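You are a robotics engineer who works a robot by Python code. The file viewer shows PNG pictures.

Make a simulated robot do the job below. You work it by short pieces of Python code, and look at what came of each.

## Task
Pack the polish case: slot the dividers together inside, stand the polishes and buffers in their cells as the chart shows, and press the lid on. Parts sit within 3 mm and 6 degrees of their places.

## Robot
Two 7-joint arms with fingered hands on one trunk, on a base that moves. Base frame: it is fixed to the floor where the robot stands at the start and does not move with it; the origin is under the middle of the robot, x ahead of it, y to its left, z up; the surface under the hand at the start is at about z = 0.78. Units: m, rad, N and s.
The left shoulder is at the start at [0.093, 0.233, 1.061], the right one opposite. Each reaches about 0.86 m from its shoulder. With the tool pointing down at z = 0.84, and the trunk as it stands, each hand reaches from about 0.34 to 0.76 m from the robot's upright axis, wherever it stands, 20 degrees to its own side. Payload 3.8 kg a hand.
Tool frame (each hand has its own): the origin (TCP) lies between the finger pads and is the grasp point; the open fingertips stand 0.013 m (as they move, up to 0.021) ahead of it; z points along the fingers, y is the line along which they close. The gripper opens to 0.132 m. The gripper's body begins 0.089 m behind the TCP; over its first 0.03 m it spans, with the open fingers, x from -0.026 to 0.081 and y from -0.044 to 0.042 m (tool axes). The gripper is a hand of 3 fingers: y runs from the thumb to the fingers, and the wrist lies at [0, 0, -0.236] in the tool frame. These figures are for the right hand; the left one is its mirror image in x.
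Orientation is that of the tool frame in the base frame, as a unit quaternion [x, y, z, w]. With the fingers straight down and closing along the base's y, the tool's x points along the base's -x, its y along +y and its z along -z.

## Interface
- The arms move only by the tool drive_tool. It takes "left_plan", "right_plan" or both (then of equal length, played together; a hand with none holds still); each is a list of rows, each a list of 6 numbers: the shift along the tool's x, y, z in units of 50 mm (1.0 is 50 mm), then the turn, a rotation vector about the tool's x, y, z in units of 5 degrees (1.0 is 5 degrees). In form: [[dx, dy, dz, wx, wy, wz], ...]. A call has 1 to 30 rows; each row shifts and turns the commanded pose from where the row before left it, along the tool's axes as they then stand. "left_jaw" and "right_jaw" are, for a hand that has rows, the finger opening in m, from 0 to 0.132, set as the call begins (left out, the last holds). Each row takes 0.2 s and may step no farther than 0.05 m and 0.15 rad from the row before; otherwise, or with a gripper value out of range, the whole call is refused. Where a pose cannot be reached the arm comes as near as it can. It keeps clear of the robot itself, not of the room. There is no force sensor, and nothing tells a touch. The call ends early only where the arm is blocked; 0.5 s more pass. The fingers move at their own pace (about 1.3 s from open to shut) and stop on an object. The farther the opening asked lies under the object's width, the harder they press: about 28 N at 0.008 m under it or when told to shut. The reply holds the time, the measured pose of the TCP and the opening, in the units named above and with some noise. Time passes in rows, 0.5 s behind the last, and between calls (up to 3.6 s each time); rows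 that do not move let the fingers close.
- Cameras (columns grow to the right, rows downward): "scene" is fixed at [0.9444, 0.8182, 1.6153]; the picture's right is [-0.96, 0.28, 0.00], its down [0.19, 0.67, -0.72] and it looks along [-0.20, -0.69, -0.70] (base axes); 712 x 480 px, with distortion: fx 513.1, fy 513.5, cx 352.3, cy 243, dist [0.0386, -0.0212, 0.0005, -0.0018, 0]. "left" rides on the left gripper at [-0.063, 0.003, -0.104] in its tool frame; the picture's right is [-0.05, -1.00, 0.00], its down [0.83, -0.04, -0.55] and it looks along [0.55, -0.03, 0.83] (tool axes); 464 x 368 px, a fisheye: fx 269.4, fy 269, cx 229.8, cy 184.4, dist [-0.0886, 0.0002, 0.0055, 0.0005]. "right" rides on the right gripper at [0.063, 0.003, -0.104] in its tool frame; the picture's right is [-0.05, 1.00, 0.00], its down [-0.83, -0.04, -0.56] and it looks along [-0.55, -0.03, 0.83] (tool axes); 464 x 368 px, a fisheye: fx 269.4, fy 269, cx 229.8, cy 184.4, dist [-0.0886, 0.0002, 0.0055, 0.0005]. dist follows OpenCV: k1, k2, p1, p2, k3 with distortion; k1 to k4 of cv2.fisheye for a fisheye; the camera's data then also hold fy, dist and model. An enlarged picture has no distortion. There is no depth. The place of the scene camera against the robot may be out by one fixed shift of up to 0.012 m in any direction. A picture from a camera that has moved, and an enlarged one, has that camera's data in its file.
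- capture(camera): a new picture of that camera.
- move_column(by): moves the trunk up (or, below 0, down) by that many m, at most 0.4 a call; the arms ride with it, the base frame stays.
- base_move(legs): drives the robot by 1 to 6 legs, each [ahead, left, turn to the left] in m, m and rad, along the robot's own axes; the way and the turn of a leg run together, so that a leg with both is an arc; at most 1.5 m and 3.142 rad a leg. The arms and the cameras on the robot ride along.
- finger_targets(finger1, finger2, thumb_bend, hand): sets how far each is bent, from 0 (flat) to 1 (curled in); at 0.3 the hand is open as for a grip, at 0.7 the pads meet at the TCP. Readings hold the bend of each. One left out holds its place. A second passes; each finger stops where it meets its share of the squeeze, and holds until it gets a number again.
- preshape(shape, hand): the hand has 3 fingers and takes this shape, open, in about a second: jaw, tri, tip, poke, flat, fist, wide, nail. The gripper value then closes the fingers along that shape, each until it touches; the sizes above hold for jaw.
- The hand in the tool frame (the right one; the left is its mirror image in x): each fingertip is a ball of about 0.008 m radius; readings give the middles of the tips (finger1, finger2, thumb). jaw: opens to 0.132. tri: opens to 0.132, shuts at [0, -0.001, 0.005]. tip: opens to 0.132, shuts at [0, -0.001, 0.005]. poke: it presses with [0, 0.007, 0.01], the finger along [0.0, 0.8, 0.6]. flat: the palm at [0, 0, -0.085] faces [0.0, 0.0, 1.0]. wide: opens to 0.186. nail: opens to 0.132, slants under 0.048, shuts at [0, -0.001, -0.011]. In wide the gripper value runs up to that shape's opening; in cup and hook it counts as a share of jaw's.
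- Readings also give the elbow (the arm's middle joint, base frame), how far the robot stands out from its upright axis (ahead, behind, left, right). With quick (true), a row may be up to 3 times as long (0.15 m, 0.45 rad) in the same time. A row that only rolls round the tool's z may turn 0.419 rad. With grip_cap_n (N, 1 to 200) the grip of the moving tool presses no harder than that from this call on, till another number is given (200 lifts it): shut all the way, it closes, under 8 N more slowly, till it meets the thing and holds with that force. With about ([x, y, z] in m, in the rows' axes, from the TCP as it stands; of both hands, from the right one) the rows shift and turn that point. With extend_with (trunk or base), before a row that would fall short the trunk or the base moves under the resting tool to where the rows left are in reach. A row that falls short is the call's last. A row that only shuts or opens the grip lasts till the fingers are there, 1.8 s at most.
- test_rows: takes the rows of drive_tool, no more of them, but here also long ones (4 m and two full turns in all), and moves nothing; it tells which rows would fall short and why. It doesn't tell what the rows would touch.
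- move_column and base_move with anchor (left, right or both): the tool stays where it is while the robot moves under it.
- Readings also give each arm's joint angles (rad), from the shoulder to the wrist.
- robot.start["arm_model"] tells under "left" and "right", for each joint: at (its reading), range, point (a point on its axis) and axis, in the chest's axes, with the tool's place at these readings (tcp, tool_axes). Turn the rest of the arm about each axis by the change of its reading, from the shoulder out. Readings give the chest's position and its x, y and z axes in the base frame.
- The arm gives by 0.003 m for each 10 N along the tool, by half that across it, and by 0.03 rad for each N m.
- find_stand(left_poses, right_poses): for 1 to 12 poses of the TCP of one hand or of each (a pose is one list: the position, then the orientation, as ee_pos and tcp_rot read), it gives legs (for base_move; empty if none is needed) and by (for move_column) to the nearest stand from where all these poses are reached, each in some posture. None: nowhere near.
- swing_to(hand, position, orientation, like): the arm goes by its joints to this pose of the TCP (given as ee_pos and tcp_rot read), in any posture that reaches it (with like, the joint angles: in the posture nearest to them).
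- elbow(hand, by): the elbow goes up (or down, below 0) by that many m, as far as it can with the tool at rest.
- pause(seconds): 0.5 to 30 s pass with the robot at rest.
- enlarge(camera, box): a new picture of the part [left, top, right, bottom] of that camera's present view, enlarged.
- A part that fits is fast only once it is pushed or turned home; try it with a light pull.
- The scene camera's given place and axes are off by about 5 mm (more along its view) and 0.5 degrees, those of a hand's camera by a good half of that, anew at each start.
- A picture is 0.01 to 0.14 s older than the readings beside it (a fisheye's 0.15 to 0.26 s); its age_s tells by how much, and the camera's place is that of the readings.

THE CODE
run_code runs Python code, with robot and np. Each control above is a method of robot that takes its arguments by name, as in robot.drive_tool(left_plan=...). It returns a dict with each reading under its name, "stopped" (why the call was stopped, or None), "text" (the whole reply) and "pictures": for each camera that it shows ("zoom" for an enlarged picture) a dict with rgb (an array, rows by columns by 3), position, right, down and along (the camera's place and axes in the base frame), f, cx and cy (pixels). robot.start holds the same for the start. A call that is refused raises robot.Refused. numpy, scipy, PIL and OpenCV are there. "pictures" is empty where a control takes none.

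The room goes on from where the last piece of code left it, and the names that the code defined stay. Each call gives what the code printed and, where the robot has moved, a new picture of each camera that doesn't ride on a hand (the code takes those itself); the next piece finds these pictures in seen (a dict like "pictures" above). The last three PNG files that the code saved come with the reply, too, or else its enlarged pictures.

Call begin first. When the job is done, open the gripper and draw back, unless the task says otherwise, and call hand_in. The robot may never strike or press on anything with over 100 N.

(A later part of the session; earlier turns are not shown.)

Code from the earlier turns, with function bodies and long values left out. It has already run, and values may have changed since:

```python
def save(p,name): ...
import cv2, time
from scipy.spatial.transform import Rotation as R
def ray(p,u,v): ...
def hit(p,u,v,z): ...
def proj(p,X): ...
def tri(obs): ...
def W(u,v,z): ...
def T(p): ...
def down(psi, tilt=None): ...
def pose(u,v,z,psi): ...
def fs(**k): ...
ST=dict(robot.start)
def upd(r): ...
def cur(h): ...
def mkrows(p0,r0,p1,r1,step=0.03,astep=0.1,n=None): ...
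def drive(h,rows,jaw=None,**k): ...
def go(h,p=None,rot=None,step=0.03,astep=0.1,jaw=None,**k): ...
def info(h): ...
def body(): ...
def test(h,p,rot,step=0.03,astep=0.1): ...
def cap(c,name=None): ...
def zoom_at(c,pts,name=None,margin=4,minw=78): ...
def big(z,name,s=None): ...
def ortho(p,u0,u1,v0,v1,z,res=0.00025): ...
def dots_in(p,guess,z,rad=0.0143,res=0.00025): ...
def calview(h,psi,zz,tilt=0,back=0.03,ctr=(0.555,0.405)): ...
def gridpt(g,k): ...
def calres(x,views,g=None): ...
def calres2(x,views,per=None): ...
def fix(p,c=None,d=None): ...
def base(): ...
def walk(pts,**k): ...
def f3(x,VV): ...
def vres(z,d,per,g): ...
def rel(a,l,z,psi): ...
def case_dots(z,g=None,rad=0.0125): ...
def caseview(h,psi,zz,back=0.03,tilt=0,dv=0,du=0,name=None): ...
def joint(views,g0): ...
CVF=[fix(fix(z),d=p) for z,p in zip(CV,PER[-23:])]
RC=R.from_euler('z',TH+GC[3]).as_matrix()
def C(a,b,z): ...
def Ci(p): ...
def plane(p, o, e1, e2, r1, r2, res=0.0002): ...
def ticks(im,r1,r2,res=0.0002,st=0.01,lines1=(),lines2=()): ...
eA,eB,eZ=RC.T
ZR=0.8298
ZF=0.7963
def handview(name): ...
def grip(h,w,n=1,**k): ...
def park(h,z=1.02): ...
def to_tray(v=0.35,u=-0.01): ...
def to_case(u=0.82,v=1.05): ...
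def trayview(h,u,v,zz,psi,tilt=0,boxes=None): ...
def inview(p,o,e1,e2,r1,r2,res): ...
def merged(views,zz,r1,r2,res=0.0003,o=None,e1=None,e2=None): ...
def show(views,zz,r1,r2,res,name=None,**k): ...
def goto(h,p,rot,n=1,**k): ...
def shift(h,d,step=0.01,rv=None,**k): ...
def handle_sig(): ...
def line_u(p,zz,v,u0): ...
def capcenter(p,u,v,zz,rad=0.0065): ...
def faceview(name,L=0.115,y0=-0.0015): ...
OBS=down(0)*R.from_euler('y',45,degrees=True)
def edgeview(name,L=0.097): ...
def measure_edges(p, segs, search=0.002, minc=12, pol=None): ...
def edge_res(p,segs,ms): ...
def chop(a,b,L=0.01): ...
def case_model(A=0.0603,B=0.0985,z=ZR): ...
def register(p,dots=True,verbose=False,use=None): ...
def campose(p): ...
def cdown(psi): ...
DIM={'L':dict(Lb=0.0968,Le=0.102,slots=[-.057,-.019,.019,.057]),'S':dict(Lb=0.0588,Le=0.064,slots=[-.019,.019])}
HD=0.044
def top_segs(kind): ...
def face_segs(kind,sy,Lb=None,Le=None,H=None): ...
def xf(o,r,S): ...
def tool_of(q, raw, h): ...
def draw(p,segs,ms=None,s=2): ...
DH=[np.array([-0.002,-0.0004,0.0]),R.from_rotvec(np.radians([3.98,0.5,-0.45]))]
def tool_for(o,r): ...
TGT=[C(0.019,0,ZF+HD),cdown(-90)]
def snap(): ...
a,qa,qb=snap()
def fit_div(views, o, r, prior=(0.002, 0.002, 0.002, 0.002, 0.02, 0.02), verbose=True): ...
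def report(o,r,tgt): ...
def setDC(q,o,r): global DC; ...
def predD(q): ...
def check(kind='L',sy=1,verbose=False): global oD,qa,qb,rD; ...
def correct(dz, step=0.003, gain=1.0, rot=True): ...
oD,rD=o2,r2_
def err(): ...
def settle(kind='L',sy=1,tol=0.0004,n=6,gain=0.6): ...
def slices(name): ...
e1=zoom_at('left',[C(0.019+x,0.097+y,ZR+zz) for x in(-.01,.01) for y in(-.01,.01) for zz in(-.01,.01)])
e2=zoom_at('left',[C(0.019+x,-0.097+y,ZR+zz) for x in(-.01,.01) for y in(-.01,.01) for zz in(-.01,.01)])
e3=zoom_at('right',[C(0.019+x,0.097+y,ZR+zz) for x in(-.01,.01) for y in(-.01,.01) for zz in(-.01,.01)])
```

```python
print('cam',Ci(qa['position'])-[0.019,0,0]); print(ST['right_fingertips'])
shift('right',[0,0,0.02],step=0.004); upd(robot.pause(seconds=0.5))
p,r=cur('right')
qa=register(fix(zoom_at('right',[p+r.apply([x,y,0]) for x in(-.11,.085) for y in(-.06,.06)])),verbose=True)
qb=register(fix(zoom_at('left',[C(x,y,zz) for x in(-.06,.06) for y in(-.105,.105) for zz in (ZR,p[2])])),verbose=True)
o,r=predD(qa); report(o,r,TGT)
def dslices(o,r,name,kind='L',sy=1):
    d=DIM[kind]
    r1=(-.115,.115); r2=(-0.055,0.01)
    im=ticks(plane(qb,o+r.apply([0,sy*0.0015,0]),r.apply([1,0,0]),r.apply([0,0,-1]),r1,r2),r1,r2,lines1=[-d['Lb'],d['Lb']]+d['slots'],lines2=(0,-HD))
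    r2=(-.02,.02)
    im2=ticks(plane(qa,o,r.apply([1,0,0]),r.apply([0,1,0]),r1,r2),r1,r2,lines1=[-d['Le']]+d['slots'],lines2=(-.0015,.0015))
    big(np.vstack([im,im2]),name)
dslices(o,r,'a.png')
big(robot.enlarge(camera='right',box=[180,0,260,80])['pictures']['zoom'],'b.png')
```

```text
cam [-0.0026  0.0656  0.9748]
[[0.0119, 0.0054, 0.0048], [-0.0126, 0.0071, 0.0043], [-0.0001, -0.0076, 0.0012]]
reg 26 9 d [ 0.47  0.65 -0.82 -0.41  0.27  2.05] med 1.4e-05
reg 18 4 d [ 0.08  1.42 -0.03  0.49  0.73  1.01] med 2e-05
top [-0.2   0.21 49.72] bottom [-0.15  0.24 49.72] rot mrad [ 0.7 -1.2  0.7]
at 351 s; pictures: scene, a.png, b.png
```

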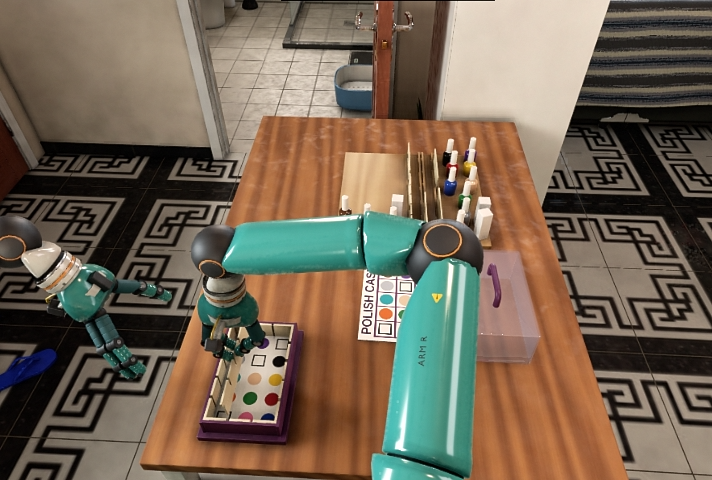

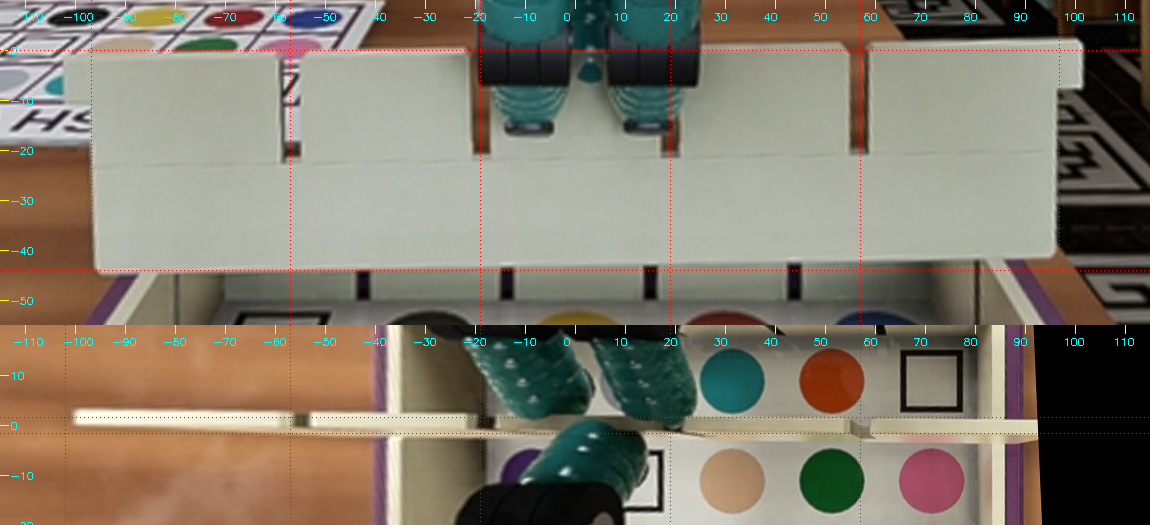

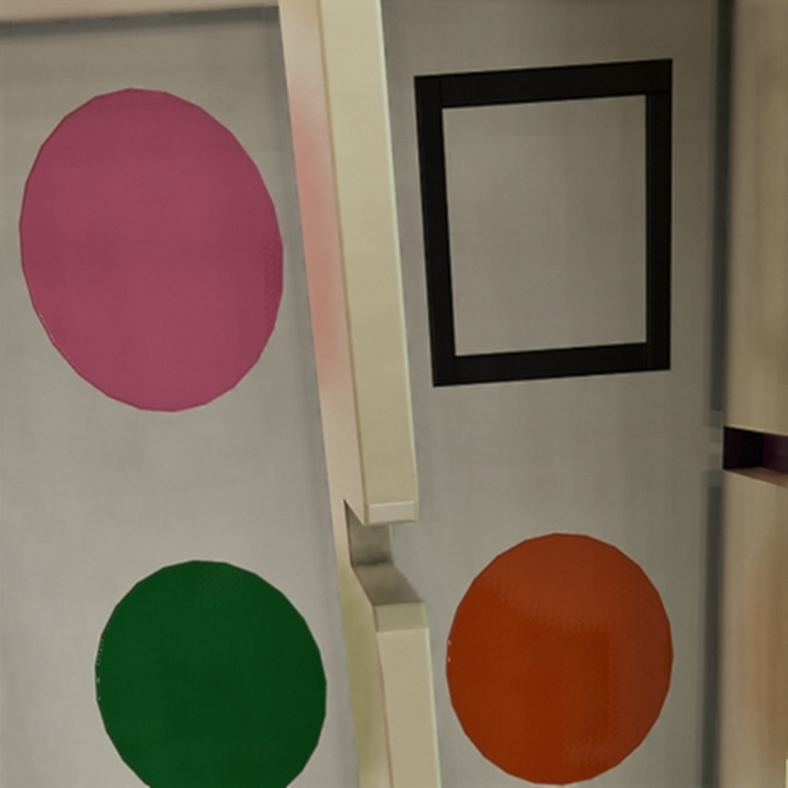

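```python
ims=[]
for b in (0.095,-0.095):
    row=[]
    for a in (0.019,-0.019):
        r1=(b-0.009,b+0.009); r2=(a-0.007,a+0.007)
        m=np.array([plane(p,C(0,0,ZR),eB,eA,r1,r2,0.00005) for p in CVF])
        row.append(ticks(np.median(m,0).astype(np.uint8),r1,r2,0.00005,st=0.002,lines1=(np.sign(b)*0.0968,),lines2=(a-.0015,a+.0015))[:280,:360])
    ims.append(np.hstack(row))
big(np.vstack(ims),'a.png',1.3)
go('right',C(-0.03,0.0,0.93),cur('right')[1],step=0.01); upd(robot.pause(seconds=0.5))
e3=zoom_at('right',[C(0.019+x,0.097+y,ZR+zz) for x in(-.01,.01) for y in(-.01,.01) for zz in(-.01,.01)],minw=60)
e1=zoom_at('left',[C(0.019+x,0.097+y,ZR+zz) for x in(-.01,.01) for y in(-.01,.01) for zz in(-.01,.01)],minw=60); 
e2=zoom_at('left',[C(0.019+x,-0.097+y,ZR+zz) for x in(-.01,.01) for y in(-.01,.01) for zz in(-.01,.01)],minw=60); 
big(np.hstack([e1['rgb'],e2['rgb'],e3['rgb']]),'b.png')
```

```text
at 354 s; pictures: scene, a.png, b.png
```

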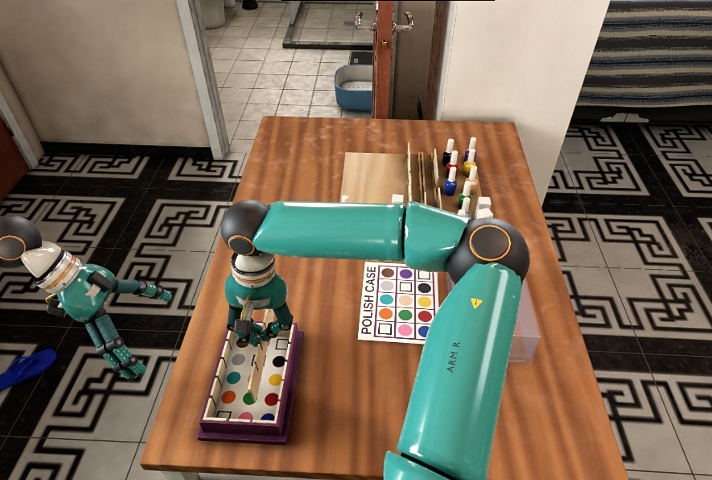

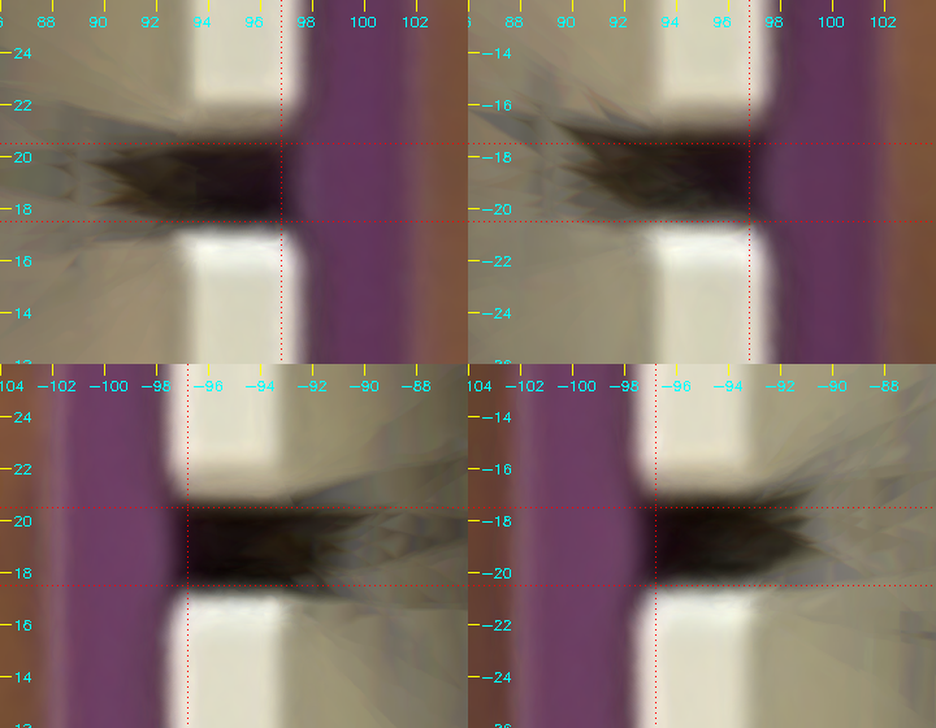

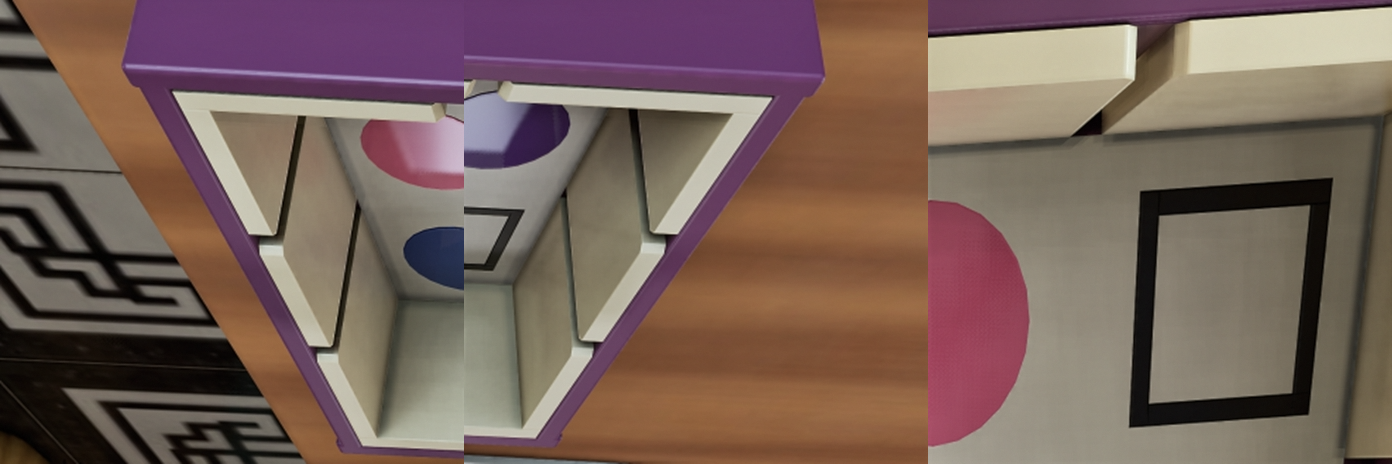

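```python
def inspect_roll(name,L):
    go('right',cur('right')[0]*[1,1,0]+[0,0,0.97],cur('right')[1],step=0.02)
    go('left',W(1.0,0.635,0.93),OBS)
    go('right',W(0.80,0.64,0.98),down(-180),step=0.02,astep=0.08); upd(robot.pause(seconds=1))
    return edgeview(name,L)
ze=inspect_roll('a.png',0.094); print(ST['right_fingertips'])
zo=fix(robot.enlarge(camera='right',box=[180,0,260,80])['pictures']['zoom'],'right'); big(zo,'b.png',1)
```

```text
cam in tool [0.3134 0.0019 0.019 ]
[[0.0119, 0.0054, 0.0048], [-0.0124, 0.0059, 0.0052], [0.0005, -0.0084, 0.0036]]
at 360 s; pictures: scene, a.png, b.png
```

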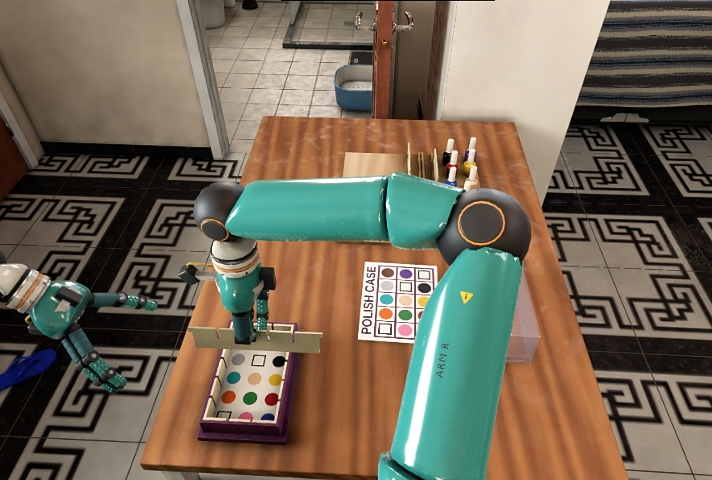

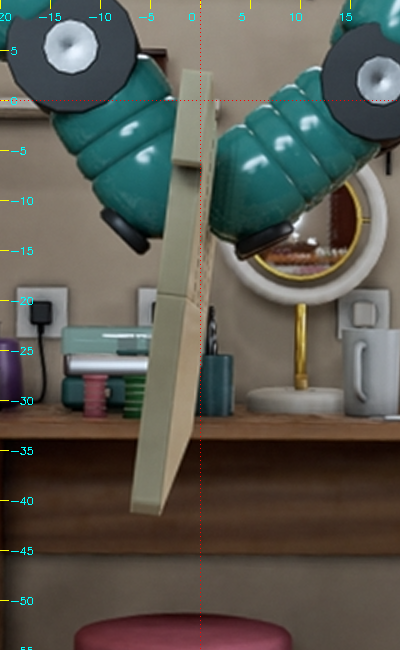

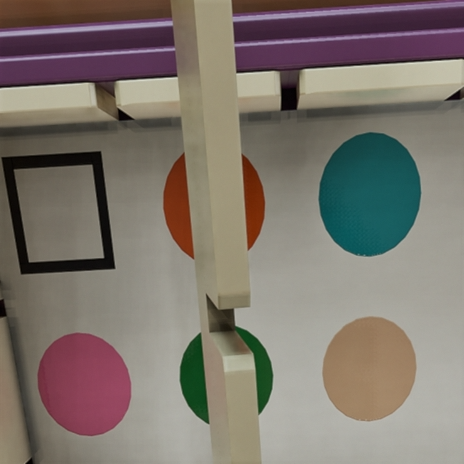

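```python
def own_segs(kind,q,o,r):
    S=top_segs(kind); c=r.inv().apply(q['position']-o); d=DIM[kind]
    if abs(c[1])>0.0035:
        sy=np.sign(c[1]); 
        if kind=='L': B=chop((0.035,sy*0.0015,HD-0.0004),(0.092,sy*0.0015,HD-0.0004),0.008)+chop((-0.092,sy*0.0015,HD-0.0004),(-0.07,sy*0.0015,HD-0.0004),0.008)
        else: B=chop((0.026,sy*0.0015,HD-0.0004),(0.056,sy*0.0015,HD-0.0004),0.006)
        S=np.r_[S,np.array(B)]
    elif abs(c[1])>0.0017:
        S=S[np.sign(S[:,0,1])!=np.sign(c[1])]
    return S
def check(kind='L',sy=1,verbose=False,prior=(.001,.001,.001,.005,.01,.01),keep=True):
    global qa,qb,oD,rD
    upd(robot.pause(seconds=0.5))
    p,r=cur('right')
    qa=register(fix(zoom_at('right',[p+r.apply([x,y,0]) for x in(-.11,.085) for y in(-.06,.06)])),verbose=verbose)
    qb=register(fix(zoom_at('left',[C(x,y,zz) for x in(-.06,.06) for y in(-.105,.105) for zz in (ZR,p[2])])),verbose=verbose)
    o,r=predD(qa)
    S=face_segs(kind,sy); Wd=xf(o,r,S); S=S[Wd[:,:,2].min(1)>ZR+0.002]
    top=np.array(chop((-0.9*DIM[kind]['Lb'],-sy*0.0015,0),(-0.03,-sy*0.0015,0),0.012)+chop((0.03,-sy*0.0015,0),(0.9*DIM[kind]['Lb'],-sy*0.0015,0),0.012))
    oD,rD=fit_div([(qa,own_segs(kind,qa,o,r),6),(qb,np.r_[S,top],5)],o,r,prior=prior,verbose=verbose)
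    print('slip',np.round(r.inv().apply(oD-o)*1000,2),np.round((r.inv()*rD).as_rotvec()*1000,1),'TCPz',round(p[2],4),end=' ')
    Lb=DIM[kind]['Lb']
    print('corners',[np.round(RC.T@(oD+rD.apply([e*Lb,0,HD])-TGT[0]-TGT[1].apply([e*Lb,0,HD]))*1000,2) for e in(1,-1)],'rot',np.round(RC.T@(rD*TGT[1].inv()).as_rotvec()*1000,1))
    if keep: setDC(qa,oD,rD)
def initDC():
    q=fix(robot.enlarge(camera='right',box=[150,100,310,260])['pictures']['zoom'],'right'); p,r=cur('right'); setDC(q,p+r.apply(DH[0]),r*DH[1])
DH=[np.array([-0.002,-0.0002,-0.0003]),R.from_rotvec(np.radians([6.7,1.2,-1.1]))]
go('right',C(0.019,0,0.96),cdown(-90),step=0.02,astep=0.08)
goto('right',*tool_for(TGT[0]+[0,0,0.048],TGT[1]),step=0.01)
go('left',W(0.98,0.615,0.93),down(0)*R.from_euler('y',35,degrees=True)); upd(robot.pause(seconds=1))
initDC(); check(verbose=True); check(verbose=True); dslices(oD,rD,'a.png')
S=xf(oD,rD,own_segs('L',qa,oD,rD)); big(draw(qa,S,None,3)[:800,400:1000],'b.png')
```

```text
reg 26 7 d [ 1.24  1.47 -0.22  0.13  0.01  1.66] med 1.9e-05
reg 17 4 d [ 0.02  0.3   0.46  0.97  0.35 -0.71] med 3e-05
fit [  0.99   0.28  -0.03   7.94 -23.3    4.04]
   [ 0.1 -0.1 -0.2 -0.4 -0.8 -0.9 -1.1  1.   0.9  0.3  0.8  0.6  0.4  0.4 -0.2 -0.4  0.2 -0.  -0.2  0.5  0.1  0.  -0.1 -0.3 -0.2 -0.   0.  -0.8]
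   [ 0.1  0.1  0.1  0.1  0.1  0.1  0.1  0.1  0.1  0.   0.  -0.  -0.  -0.1 -0.   0.8  1.1  1.1  1.2  1.2 -0.1  1.2 -0.1 -0.1  0.   0.1  0.1 -0.3 -0.3 -0.4 -0.3
 -0.3 -0.3 -0.2 -0.1 -0.1 -0.  -0.  -0.1]
slip [ 0.99  0.28 -0.03] [  7.9 -23.3   4. ] TCPz 0.8868 corners [array([ 1.16, -1.4 , 46.14]), array([ 0.25, -1.36, 50.07])] rot [-20.3   4.4  -4.8]
reg 26 7 d [ 1.24  1.48 -0.23  0.15  0.07  1.66] med 1.7e-05
reg 17 4 d [ 0.03  0.3   0.47  0.89  0.29 -0.69] med 3.4e-05
fit [-0.03  0.12  0.    3.17  0.18  0.26]
   [ 0.2  0.  -0.1 -0.3 -0.6 -0.8 -1.   1.1  1.   0.4  0.9  0.8  0.6 -0.  -0.1 -0.2  0.3  0.1 -0.1  0.5  0.1  0.  -0.1 -0.3 -0.2 -0.1 -0.  -0.8]
   [ 0.1  0.1  0.1  0.1  0.1  0.1  0.1  0.1  0.   0.   0.  -0.  -0.  -0.1 -0.   0.9  1.1  1.1  1.2  1.2 -0.2  1.3 -0.1 -0.1  0.   0.1  0.1 -0.3 -0.3 -0.3 -0.2
 -0.3 -0.3 -0.2 -0.  -0.   0.   0.  -0. ]
slip [-0.03  0.12  0.  ] [3.2 0.2 0.3] TCPz 0.8868 corners [array([ 1.18, -1.43, 46.17]), array([ 0.22, -1.39, 50.06])] rot [-20.1   7.6  -5. ]
at 371 s; pictures: scene, a.png, b.png
```

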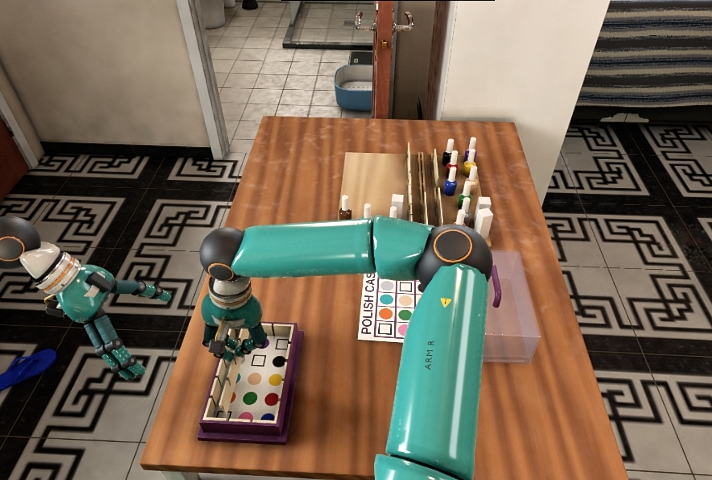

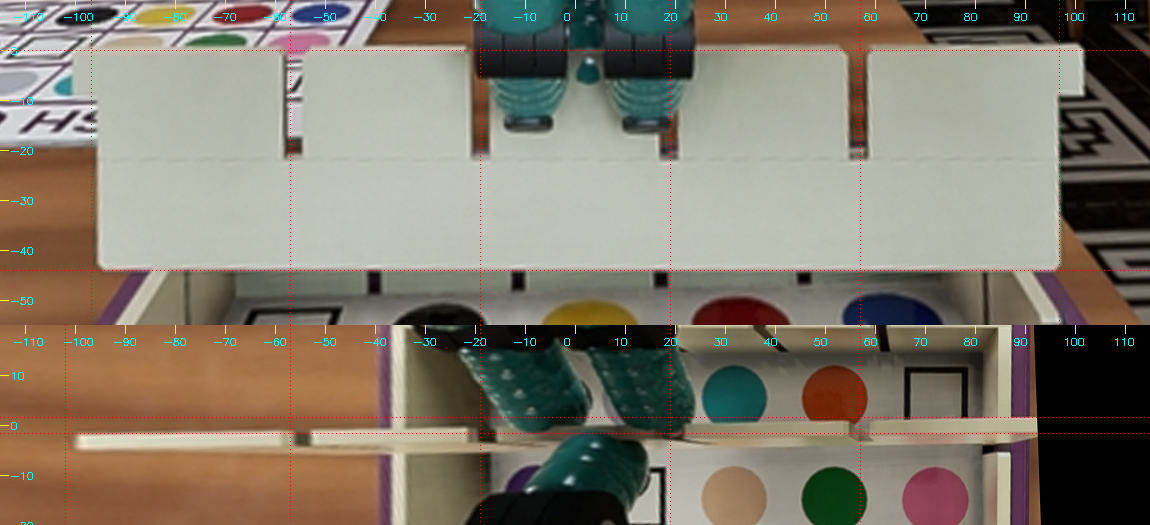

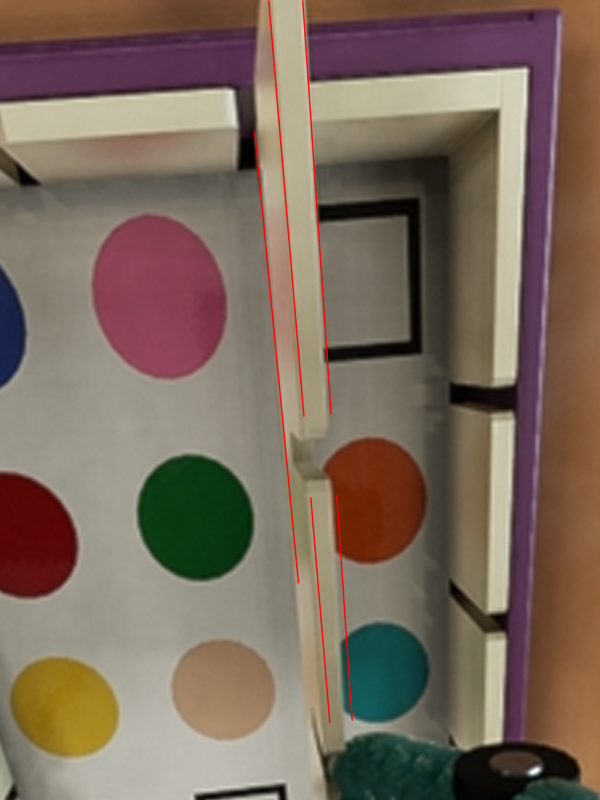

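```python
def fit_cost(views,o,r):
    c=0
    for p,S,mc in views:
        Wd=xf(o,r,S); m=measure_edges(p,Wd,0.0005,mc); e=edge_res(p,Wd,m)/0.0002
        c+=np.exp(-0.5*e**2).sum()
    return c
_fit_div=fit_div
def fit_multi(views,o,r,prior,verbose=False):
    best=None
    o1,r1=_fit_div(views,o,r,prior,False); best=(fit_cost(views,o1,r1),o1,r1); n=sum(len(v[1]) for v in views)
    if best[0]<0.72*n:
        for dy in(-0.0015,0,0.0015):
            for yaw in(-0.015,0,0.015):
                for pit in(-0.015,0,0.015):
                    o1,r1=_fit_div(views,o+r.apply([0,dy,0]),r*R.from_rotvec([0,pit,yaw]),prior,False); c=fit_cost(views,o1,r1)
                    if c>best[0]+0.5: best=(c,o1,r1)
    print('score %.0f/%d'%(best[0],n),end=' ')
    if verbose: return _fit_div(views,best[1],best[2],prior,True)
    return best[1],best[2]
fit_div=fit_multi
t0=time.time(); check(verbose=True); print(time.time()-t0); dslices(oD,rD,'a.png')
S=xf(oD,rD,own_segs('L',qa,oD,rD)); big(draw(qa,S,None,3)[:800,400:1000],'b.png')
```

```text
reg 26 7 d [ 1.24  1.49 -0.23  0.14  0.1   1.64] med 1.8e-05
reg 17 4 d [ 0.02  0.28  0.4   0.94  0.29 -0.7 ] med 3.2e-05
score 66/77 fit [-0.   -0.   -0.   -0.31  0.1   0.03]
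   [ 0.1  0.2  0.3 -0.  -0.1 -0.  -0.  -0.  -0.  -0.1 -0.3 -0.  -0.  -0.   0.2  0.3 -0.1 -0.  -0.   0.   0.3 -0.2 -0.1  0.1  0.   0.1 -0.1 -0.1 -0.  -0.  -0.
  0.2 -0.1  0.2 -0.1]
   [ 0.  -0.   0.   0.   0.   0.1  0.   0.1  0.   0.   0.  -0.  -0.  -0.   0.  -0.1  0.   0.   0.  -0.   0.5  0.2 -0.   0.   0.   0.1 -0.  -0.1 -0.2 -0.1  0.
 -0.1 -0.1 -0.  -0.  -0.   0.  -0.  -0.1]
slip [-0.36 -1.42  0.65] [-5.3  8.9 17.8] TCPz 0.8868 corners [array([ 1.71, -1.41, 46.38]), array([-2.7 , -1.35, 48.57])] rot [-11.3   2.  -22.8]
30.637758255004883
at 371 s; pictures: scene, a.png, b.png
```

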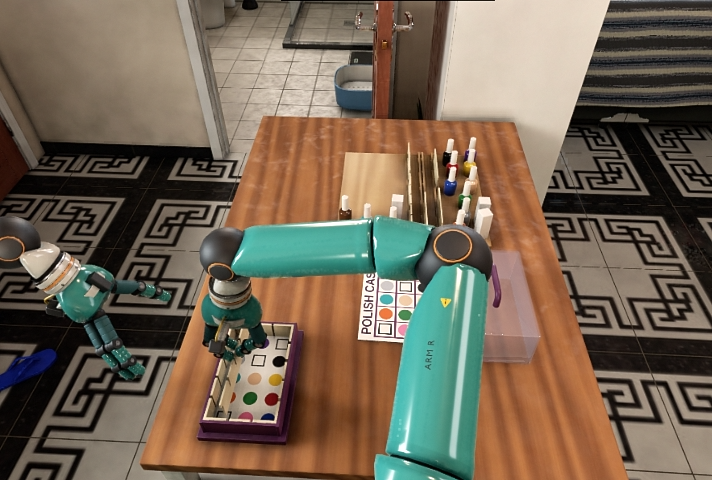

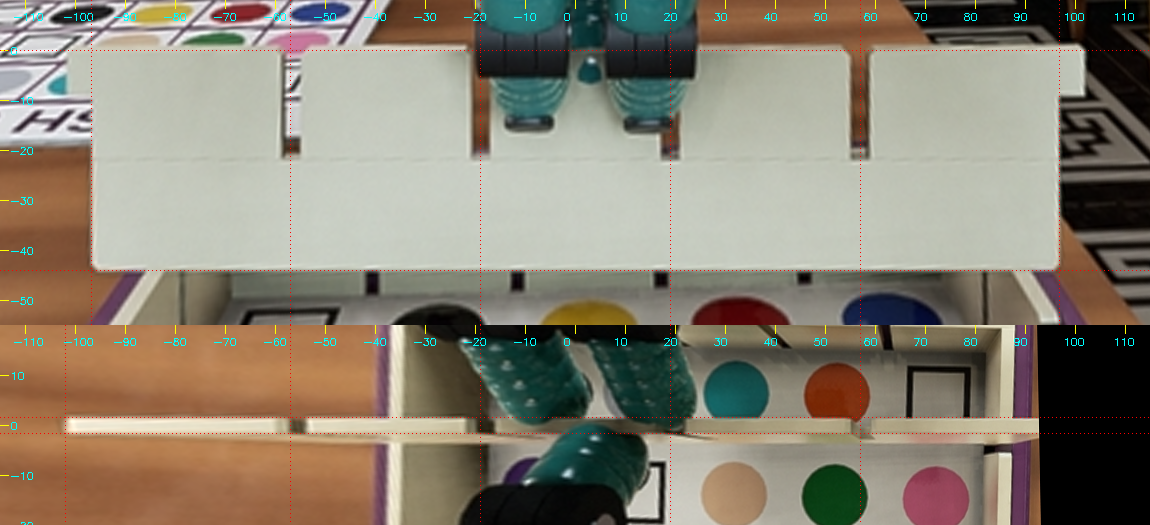

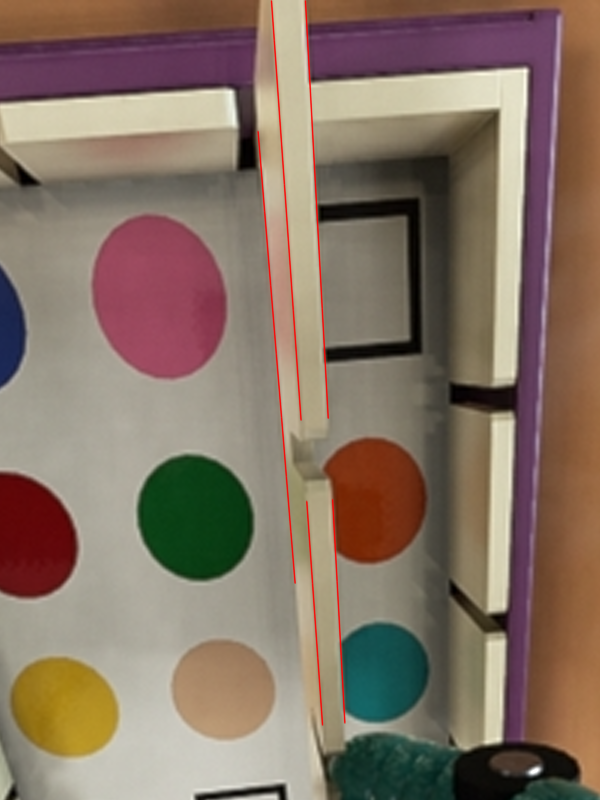

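```python
KIND='L'; SY=1
def aim(zp,zm,along=0.0,side=0.0):
    # heights of the +x and -x bottom corners over their home; offsets along the divider's x and y
    Lb=DIM[KIND]['Lb']; r=TGT[1]*R.from_rotvec([0,np.arcsin((zp-zm)/(2*Lb)),0])
    bot=TGT[0]+TGT[1].apply([along,side,HD])+[0,0,(zp+zm)/2]
    return bot-r.apply([0,0,HD]),r
def toward(goal,gain=1.0,step=0.002,gz=1.0,gr=1.0):
    p,r=cur('right'); b0=oD+rD.apply([0,0,HD]); b1=goal[0]+goal[1].apply([0,0,HD])
    d=(b1-b0)*[gain,gain,gz]; dR=R.from_rotvec((goal[1]*rD.inv()).as_rotvec()*gr)
    drive('right',mkrows(p,r,b0+d+dR.apply(p-b0),dR*r,step,0.01))
    check(KIND,SY)
def cerr(goal):
    Lb=DIM[KIND]['Lb']
    return np.array([TGT[1].inv().apply(oD+rD.apply([e*Lb,0,HD])-goal[0]-goal[1].apply([e*Lb,0,HD])) for e in(1,-1)])
def hold(goal,tol=(0.0005,0.0005,0.001),n=6,gain=0.6):
    for i in range(n):
        if (np.abs(cerr(goal))<tol).all(): return True
        toward(goal,gain,gz=gain,gr=gain)
    return (np.abs(cerr(goal))<tol).all()
HR=ZR-ZF
g=aim(HR+0.009,HR+0.004,0.0012); toward(g); print(hold(g))
```

```text
score 61/77 slip [-0.   -0.01 -0.15] [-0.8 -0.3  0.7] TCPz 0.8798 corners [array([-0.69,  0.7 , 41.06]), array([-0.92,  0.73, 37.55])] rot [18.2  4.  -1.2]
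score 64/77 slip [ 0.01 -0.01  0.07] [ 0.8 -0.2  0.1] TCPz 0.88 corners [array([ 0.79,  1.27, 41.9 ]), array([ 0.49,  1.34, 36.5 ])] rot [27.9 -4.2 -1.6]
score 62/77 slip [0.01 0.05 0.01] [-0.4  0.3 -0.2] TCPz 0.8801 corners [array([ 0.6 ,  2.18, 42.83]), array([ 0.35,  2.25, 37.48])] rot [27.6 -4.5 -1.4]
score 62/77 slip [ 0.01 -0.06  0.  ] [-0.4 -0.5  0.4] TCPz 0.8793 corners [array([-0.76,  1.  , 42.67]), array([-1.16,  1.07, 37.48])] rot [26.8  4.3 -2. ]
score 62/77 slip [ 0.02  0.03 -0.04] [ 0.1  0.2 -0.3] TCPz 0.8798 corners [array([ 0.31,  1.12, 42.62]), array([ 0.04,  1.19, 37.39])] rot [27.   4.4 -1.3]
True
at 376 s; pictures: scene, 753_zoom.png, 757_zoom.png, 759_zoom.png
```

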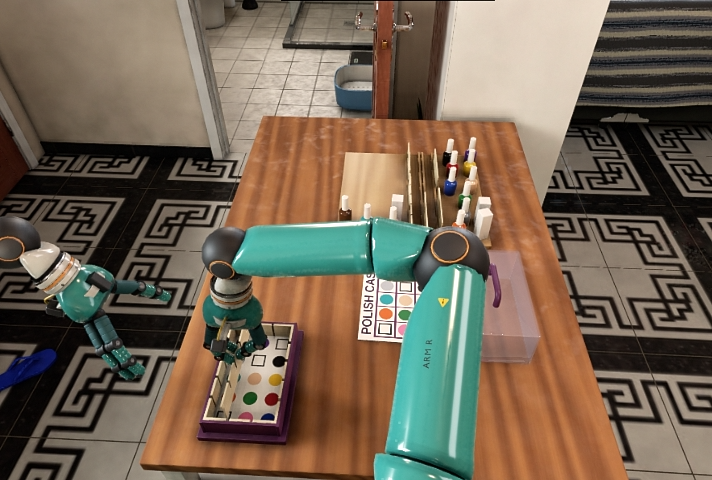

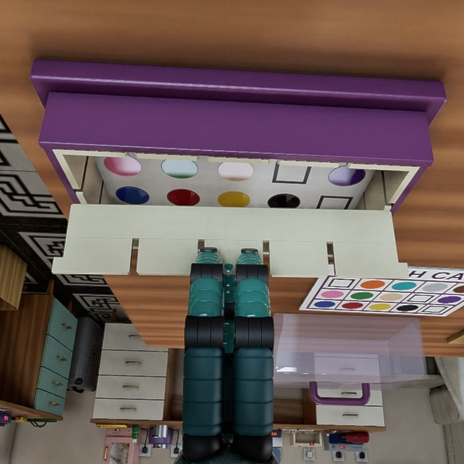

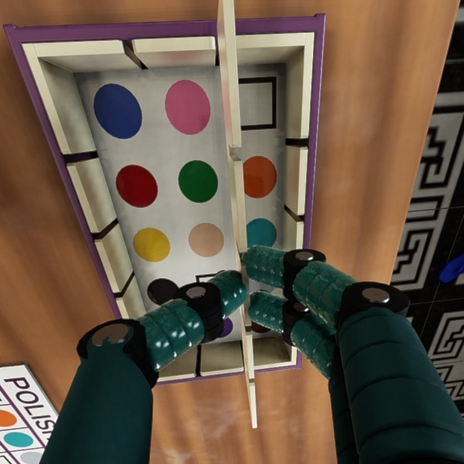

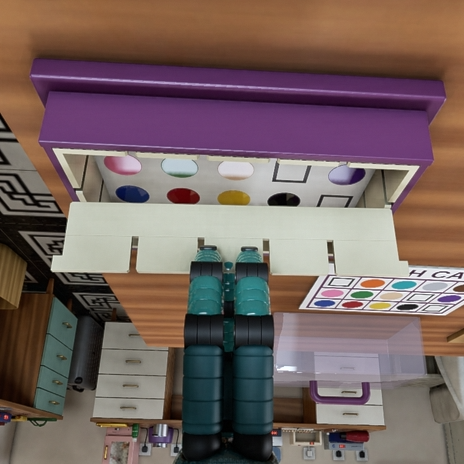

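```python
def nudge(along=0,side=0,dz=0,pitch=0,step=0.0015):
    p,r=cur('right'); d=TGT[1].apply([along,side,0])+[0,0,dz]; dR=R.from_rotvec(TGT[1].apply([0,pitch,0])); b0=oD+rD.apply([0,0,HD])
    drive('right',mkrows(p,r,b0+d+dR.apply(p-b0),dR*r,step,0.01)); check(KIND,SY)
def corners():
    Lb=DIM[KIND]['Lb']
    c=np.array([TGT[1].inv().apply(oD+rD.apply([e*Lb,0,HD])-TGT[0]-TGT[1].apply([e*Lb,0,HD])) for e in(1,-1)]); c[:,2]*=-1; return c
nudge(dz=-0.002); c=corners()
nudge(side=-0.5*c[1,1],dz=-0.002); c=corners()
if abs(c[1,1])<0.0008: nudge(side=-0.5*c[1,1],dz=-0.002)
big(qb,'b.png')
```

```text
score 61/77 slip [-0.04 -0.02 -0.03] [-0.4  0.1 -0.1] TCPz 0.8776 corners [array([ 0.26,  0.93, 41.11]), array([-0.03,  1.  , 35.9 ])] rot [26.9  3.9 -1.4]
score 59/70 slip [-0.02  0.02  0.19] [0.2 1.1 0.1] TCPz 0.8758 corners [array([-0.28,  1.52, 38.57]), array([-0.58,  1.6 , 33.13])] rot [28.1  2.9 -1.5]
score 55/66 slip [ 0.03 -0.01 -0.08] [-0.4 -1.3  0. ] TCPz 0.8745 corners [array([-0.19,  1.55, 37.43]), array([-0.47,  1.62, 32.22])] rot [26.9  3.2 -1.4]
at 380 s; pictures: scene, b.png
```

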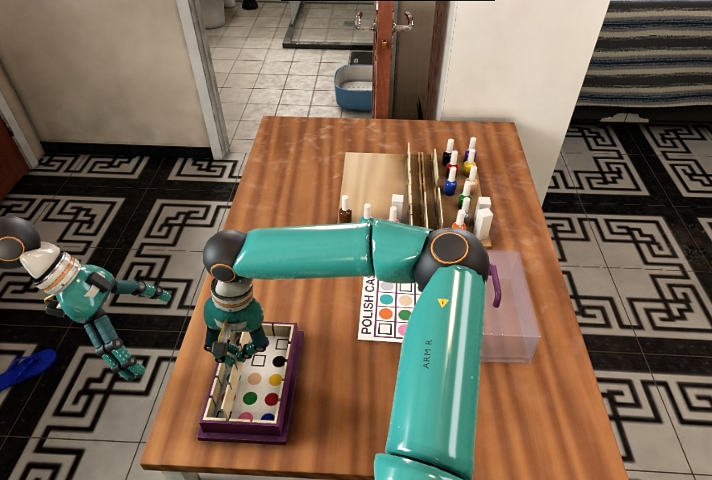

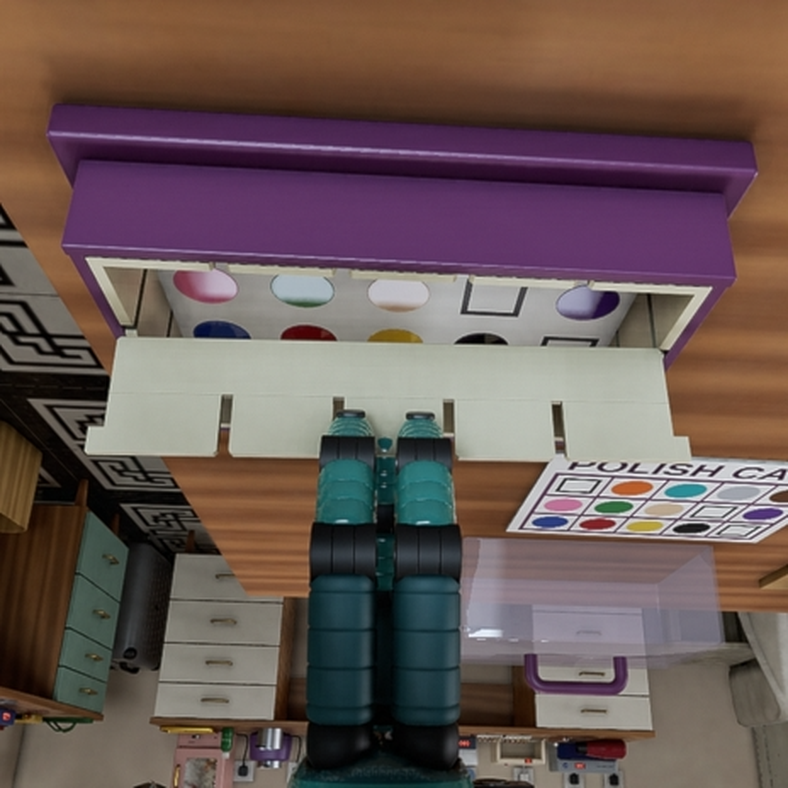

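```python
c=corners(); nudge(along=-0.001,side=-0.5*c[:,1].mean(),dz=-0.0012)
for i in range(4):
    c=corners()
    if c[0,0]<0.0001 and abs(c[0,1])<0.0005: break
    nudge(along=-0.7*(c[0,0]+0.0002),side=-0.6*c[0,1])
print(corners()*1000); big(qb,'b.png')
```

```text
score 49/61 slip [ 0.03 -0.02 -0.12] [-0.3 -1.   0.1] TCPz 0.8723 corners [array([-0.06,  0.44, 35.98]), array([-0.35,  0.5 , 30.93])] rot [26.1  2.8 -1.4]
score 50/61 slip [ 0.    0.03 -0.02] [ 0.   1.4 -1.6] TCPz 0.8724 corners [array([-0.21,  0.45, 36.21]), array([-0.22,  0.52, 30.89])] rot [27.5  2.7 -0. ]
score 50/62 slip [-0.01  0.   -0.01] [ 0.3  0.3 -0. ] TCPz 0.8724 corners [array([-0.23,  0.45, 36.24]), array([-0.24,  0.52, 30.86])] rot [27.8  3.  -0. ]
score 50/61 slip [-0.01 -0.   -0.02] [ 2.5 -1.2  3.9] TCPz 0.8715 corners [array([ 1.11, -0.55, 34.91]), array([ 0.26, -0.48, 29.83])] rot [26.3  6.1 -4.3]
score 49/61 slip [ 0.07 -0.   -0.09] [-2.7 -0.1 -3.7] TCPz 0.8719 corners [array([-0.19, -0.62, 36.02]), array([-0.28, -0.56, 30.9 ])] rot [26.4  2.6 -0.4]
[[-0.625  -0.1873 36.0175]
 [-0.5574 -0.2766 30.9011]]
at 385 s; pictures: scene, b.png
```

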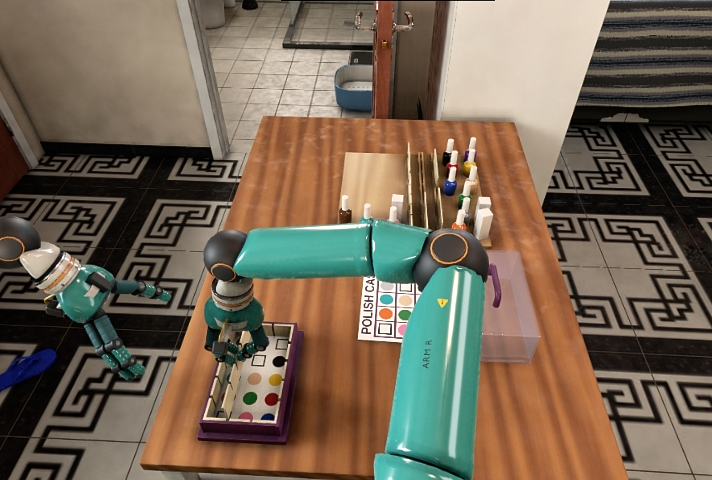

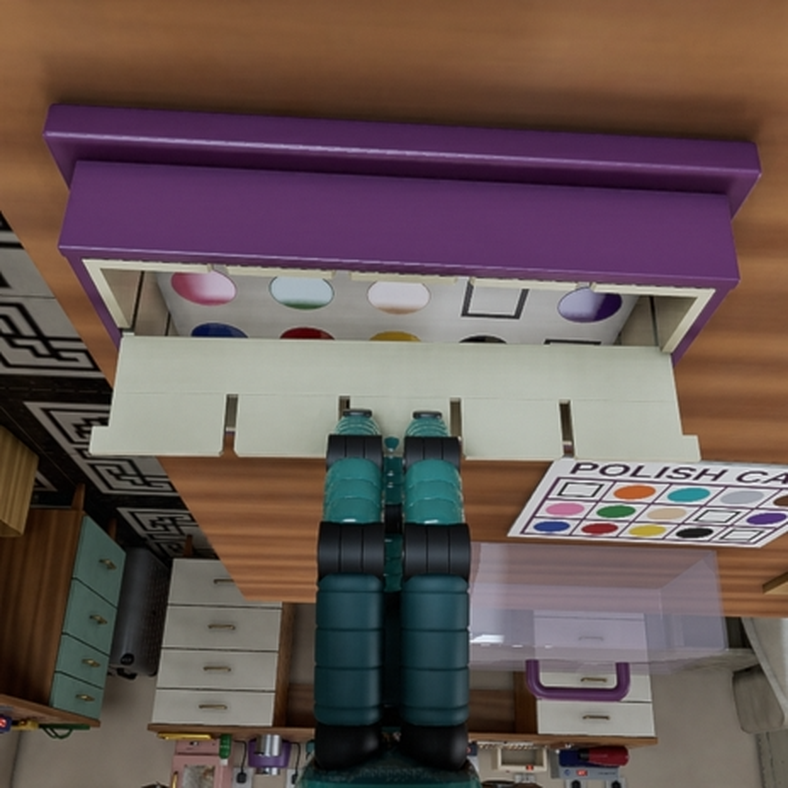

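```python
nudge(along=0.0002,side=0.0001,dz=-0.002,pitch=-0.010)
nudge(along=0.0001,dz=-0.002,pitch=-0.008)
big(qb,'b.png')
```

```text
score 49/60 slip [-0.07  0.04  0.26] [-0.1  3.7 -0.8] TCPz 0.8703 corners [array([-0.04, -0.51, 32.81]), array([ 0.04, -0.47, 28.67])] rot [21.4  2.   0.4]
score 50/59 slip [-0.08 -0.03 -0.  ] [0.1 7.2 0.3] TCPz 0.8677 corners [array([ 0.17, -0.51, 30.04]), array([ 0.16, -0.48, 26.31])] rot [19.3  2.2 -0. ]
at 387 s; pictures: scene, b.png
```

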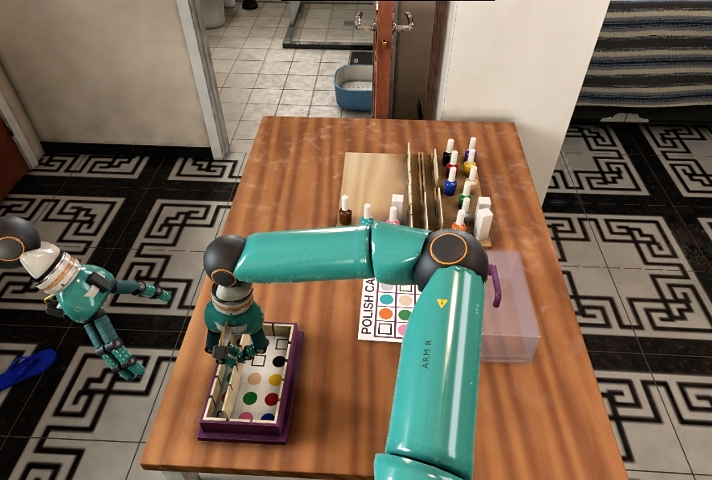

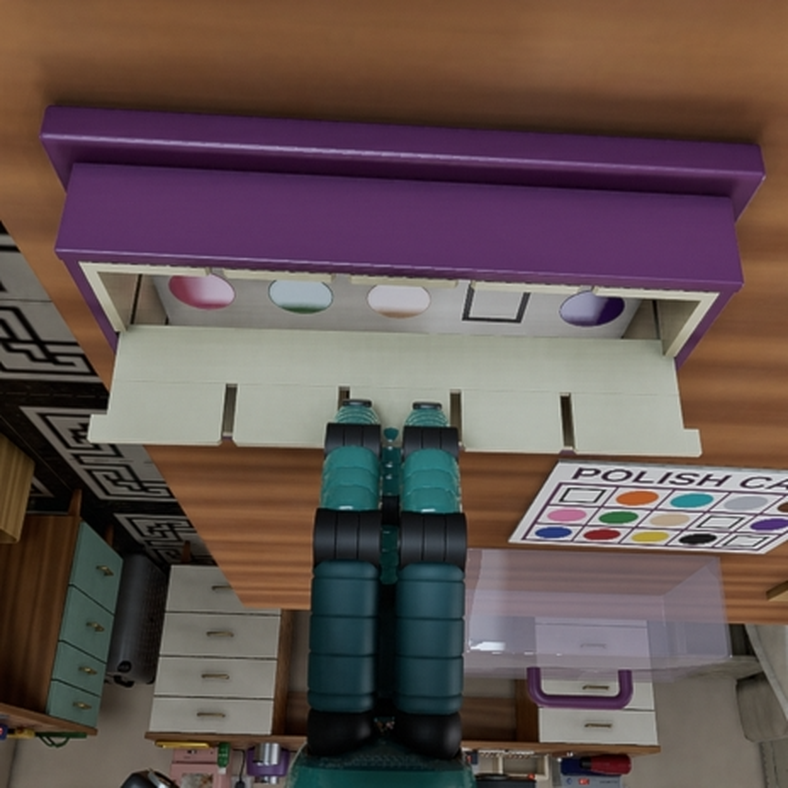

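```python
nudge(along=0.0008,dz=-0.003,pitch=-0.004)
for i in range(5):
    c=corners()
    if c[:,2].mean()<0.006: break
    pit=(c[0,2]-c[1,2])/(2*DIM[KIND]['Lb'])
    z0=c[:,2].mean()
    nudge(along=-0.7*c[:,0].mean(),side=-0.5*c[:,1].mean(),dz=-0.005,pitch=-0.4*pit,step=0.0025)
    if z0-corners()[:,2].mean()<0.003: print('resisting'); break
big(qb,'b.png')
```

```text
score 49/58 slip [ 0.11 -0.02 -0.03] [-0.3 -8.6  0.4] TCPz 0.8659 corners [array([ 0.1 ,  0.59, 26.  ]), array([-0.04,  0.59, 25.45])] rot [ 2.9  1.  -0.7]
score 49/56 slip [-0.13  0.01  0.04] [0.2 1.9 0. ] TCPz 0.8608 corners [array([ 0.23, -0.54, 21.05]), array([ 0.2 , -0.54, 20.2 ])] rot [ 4.4  1.6 -0.2]
score 51/56 slip [ 0.02  0.03 -0.01] [-0.9 -0.2 -0.2] TCPz 0.8557 corners [array([ 0.18,  0.35, 16.49]), array([ 0.14,  0.35, 15.58])] rot [ 4.7  0.2 -0.2]
score 48/54 slip [-0.02 -0.04  0.05] [-0.2  0.5  0.4] TCPz 0.8501 corners [array([ 0.25,  0.33, 11.27]), array([ 0.15,  0.33, 10.38])] rot [ 4.6 -0.2 -0.5]
score 46/52 slip [-0.09  0.05 -0.01] [-0.7  0.2 -0.2] TCPz 0.8469 corners [array([ 0.4 , -0.24,  5.22]), array([ 0.34, -0.24,  6.04])] rot [-4.2 -1.1 -0.3]
at 394 s; pictures: scene, b.png
```

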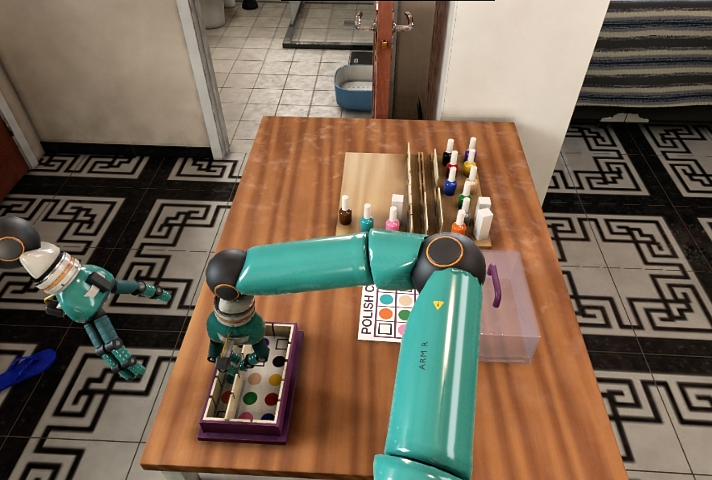

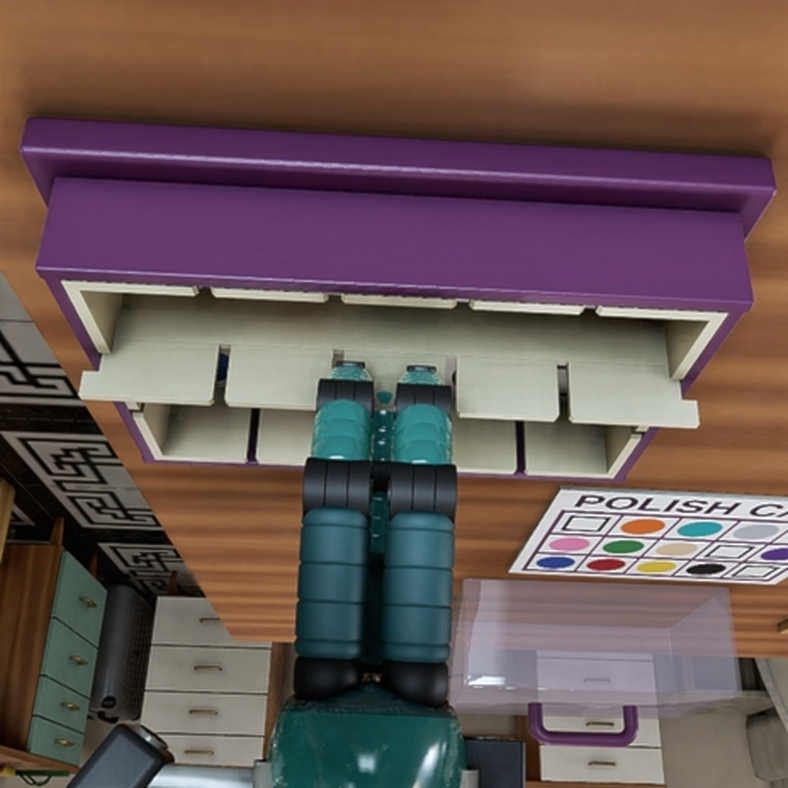

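```python
nudge(dz=-0.003); nudge(dz=-0.002); nudge(dz=-0.0015); nudge(dz=-0.0015); print(ST['right_fingertips'])
big(qb,'b.png')
```

```text
score 46/52 slip [ 0.   -0.01 -0.02] [-0.9 -0.1 -0. ] TCPz 0.8425 corners [array([ 0.46, -0.57,  2.49]), array([ 0.4 , -0.56,  3.43])] rot [-4.9 -2.4 -0.3]
score 46/52 slip [ 0.01 -0.03 -0.02] [-1.3  0.   0.2] TCPz 0.8394 corners [array([ 0.55, -0.53,  0.31]), array([ 0.48, -0.53,  1.19])] rot [-4.5 -3.4 -0.3]
score 46/52 slip [-0.01  0.01 -0.08] [0.3 4.5 0. ] TCPz 0.8406 corners [array([ 0.61, -0.41, -0.08]), array([ 0.52, -0.41, -0.12])] rot [ 0.2 -3.4 -0.5]
score 46/52 slip [ 0.01 -0.03 -0.17] [ 1.   1.5 -0.8] TCPz 0.8404 corners [array([ 0.6 , -0.45, -0.08]), array([ 0.52, -0.45, -0.13])] rot [ 0.3 -3.  -0.4]
[[0.0126, 0.006, 0.0038], [-0.0123, 0.0059, 0.0042], [0.0005, -0.0084, 0.0036]]
at 398 s; pictures: scene, b.png
```

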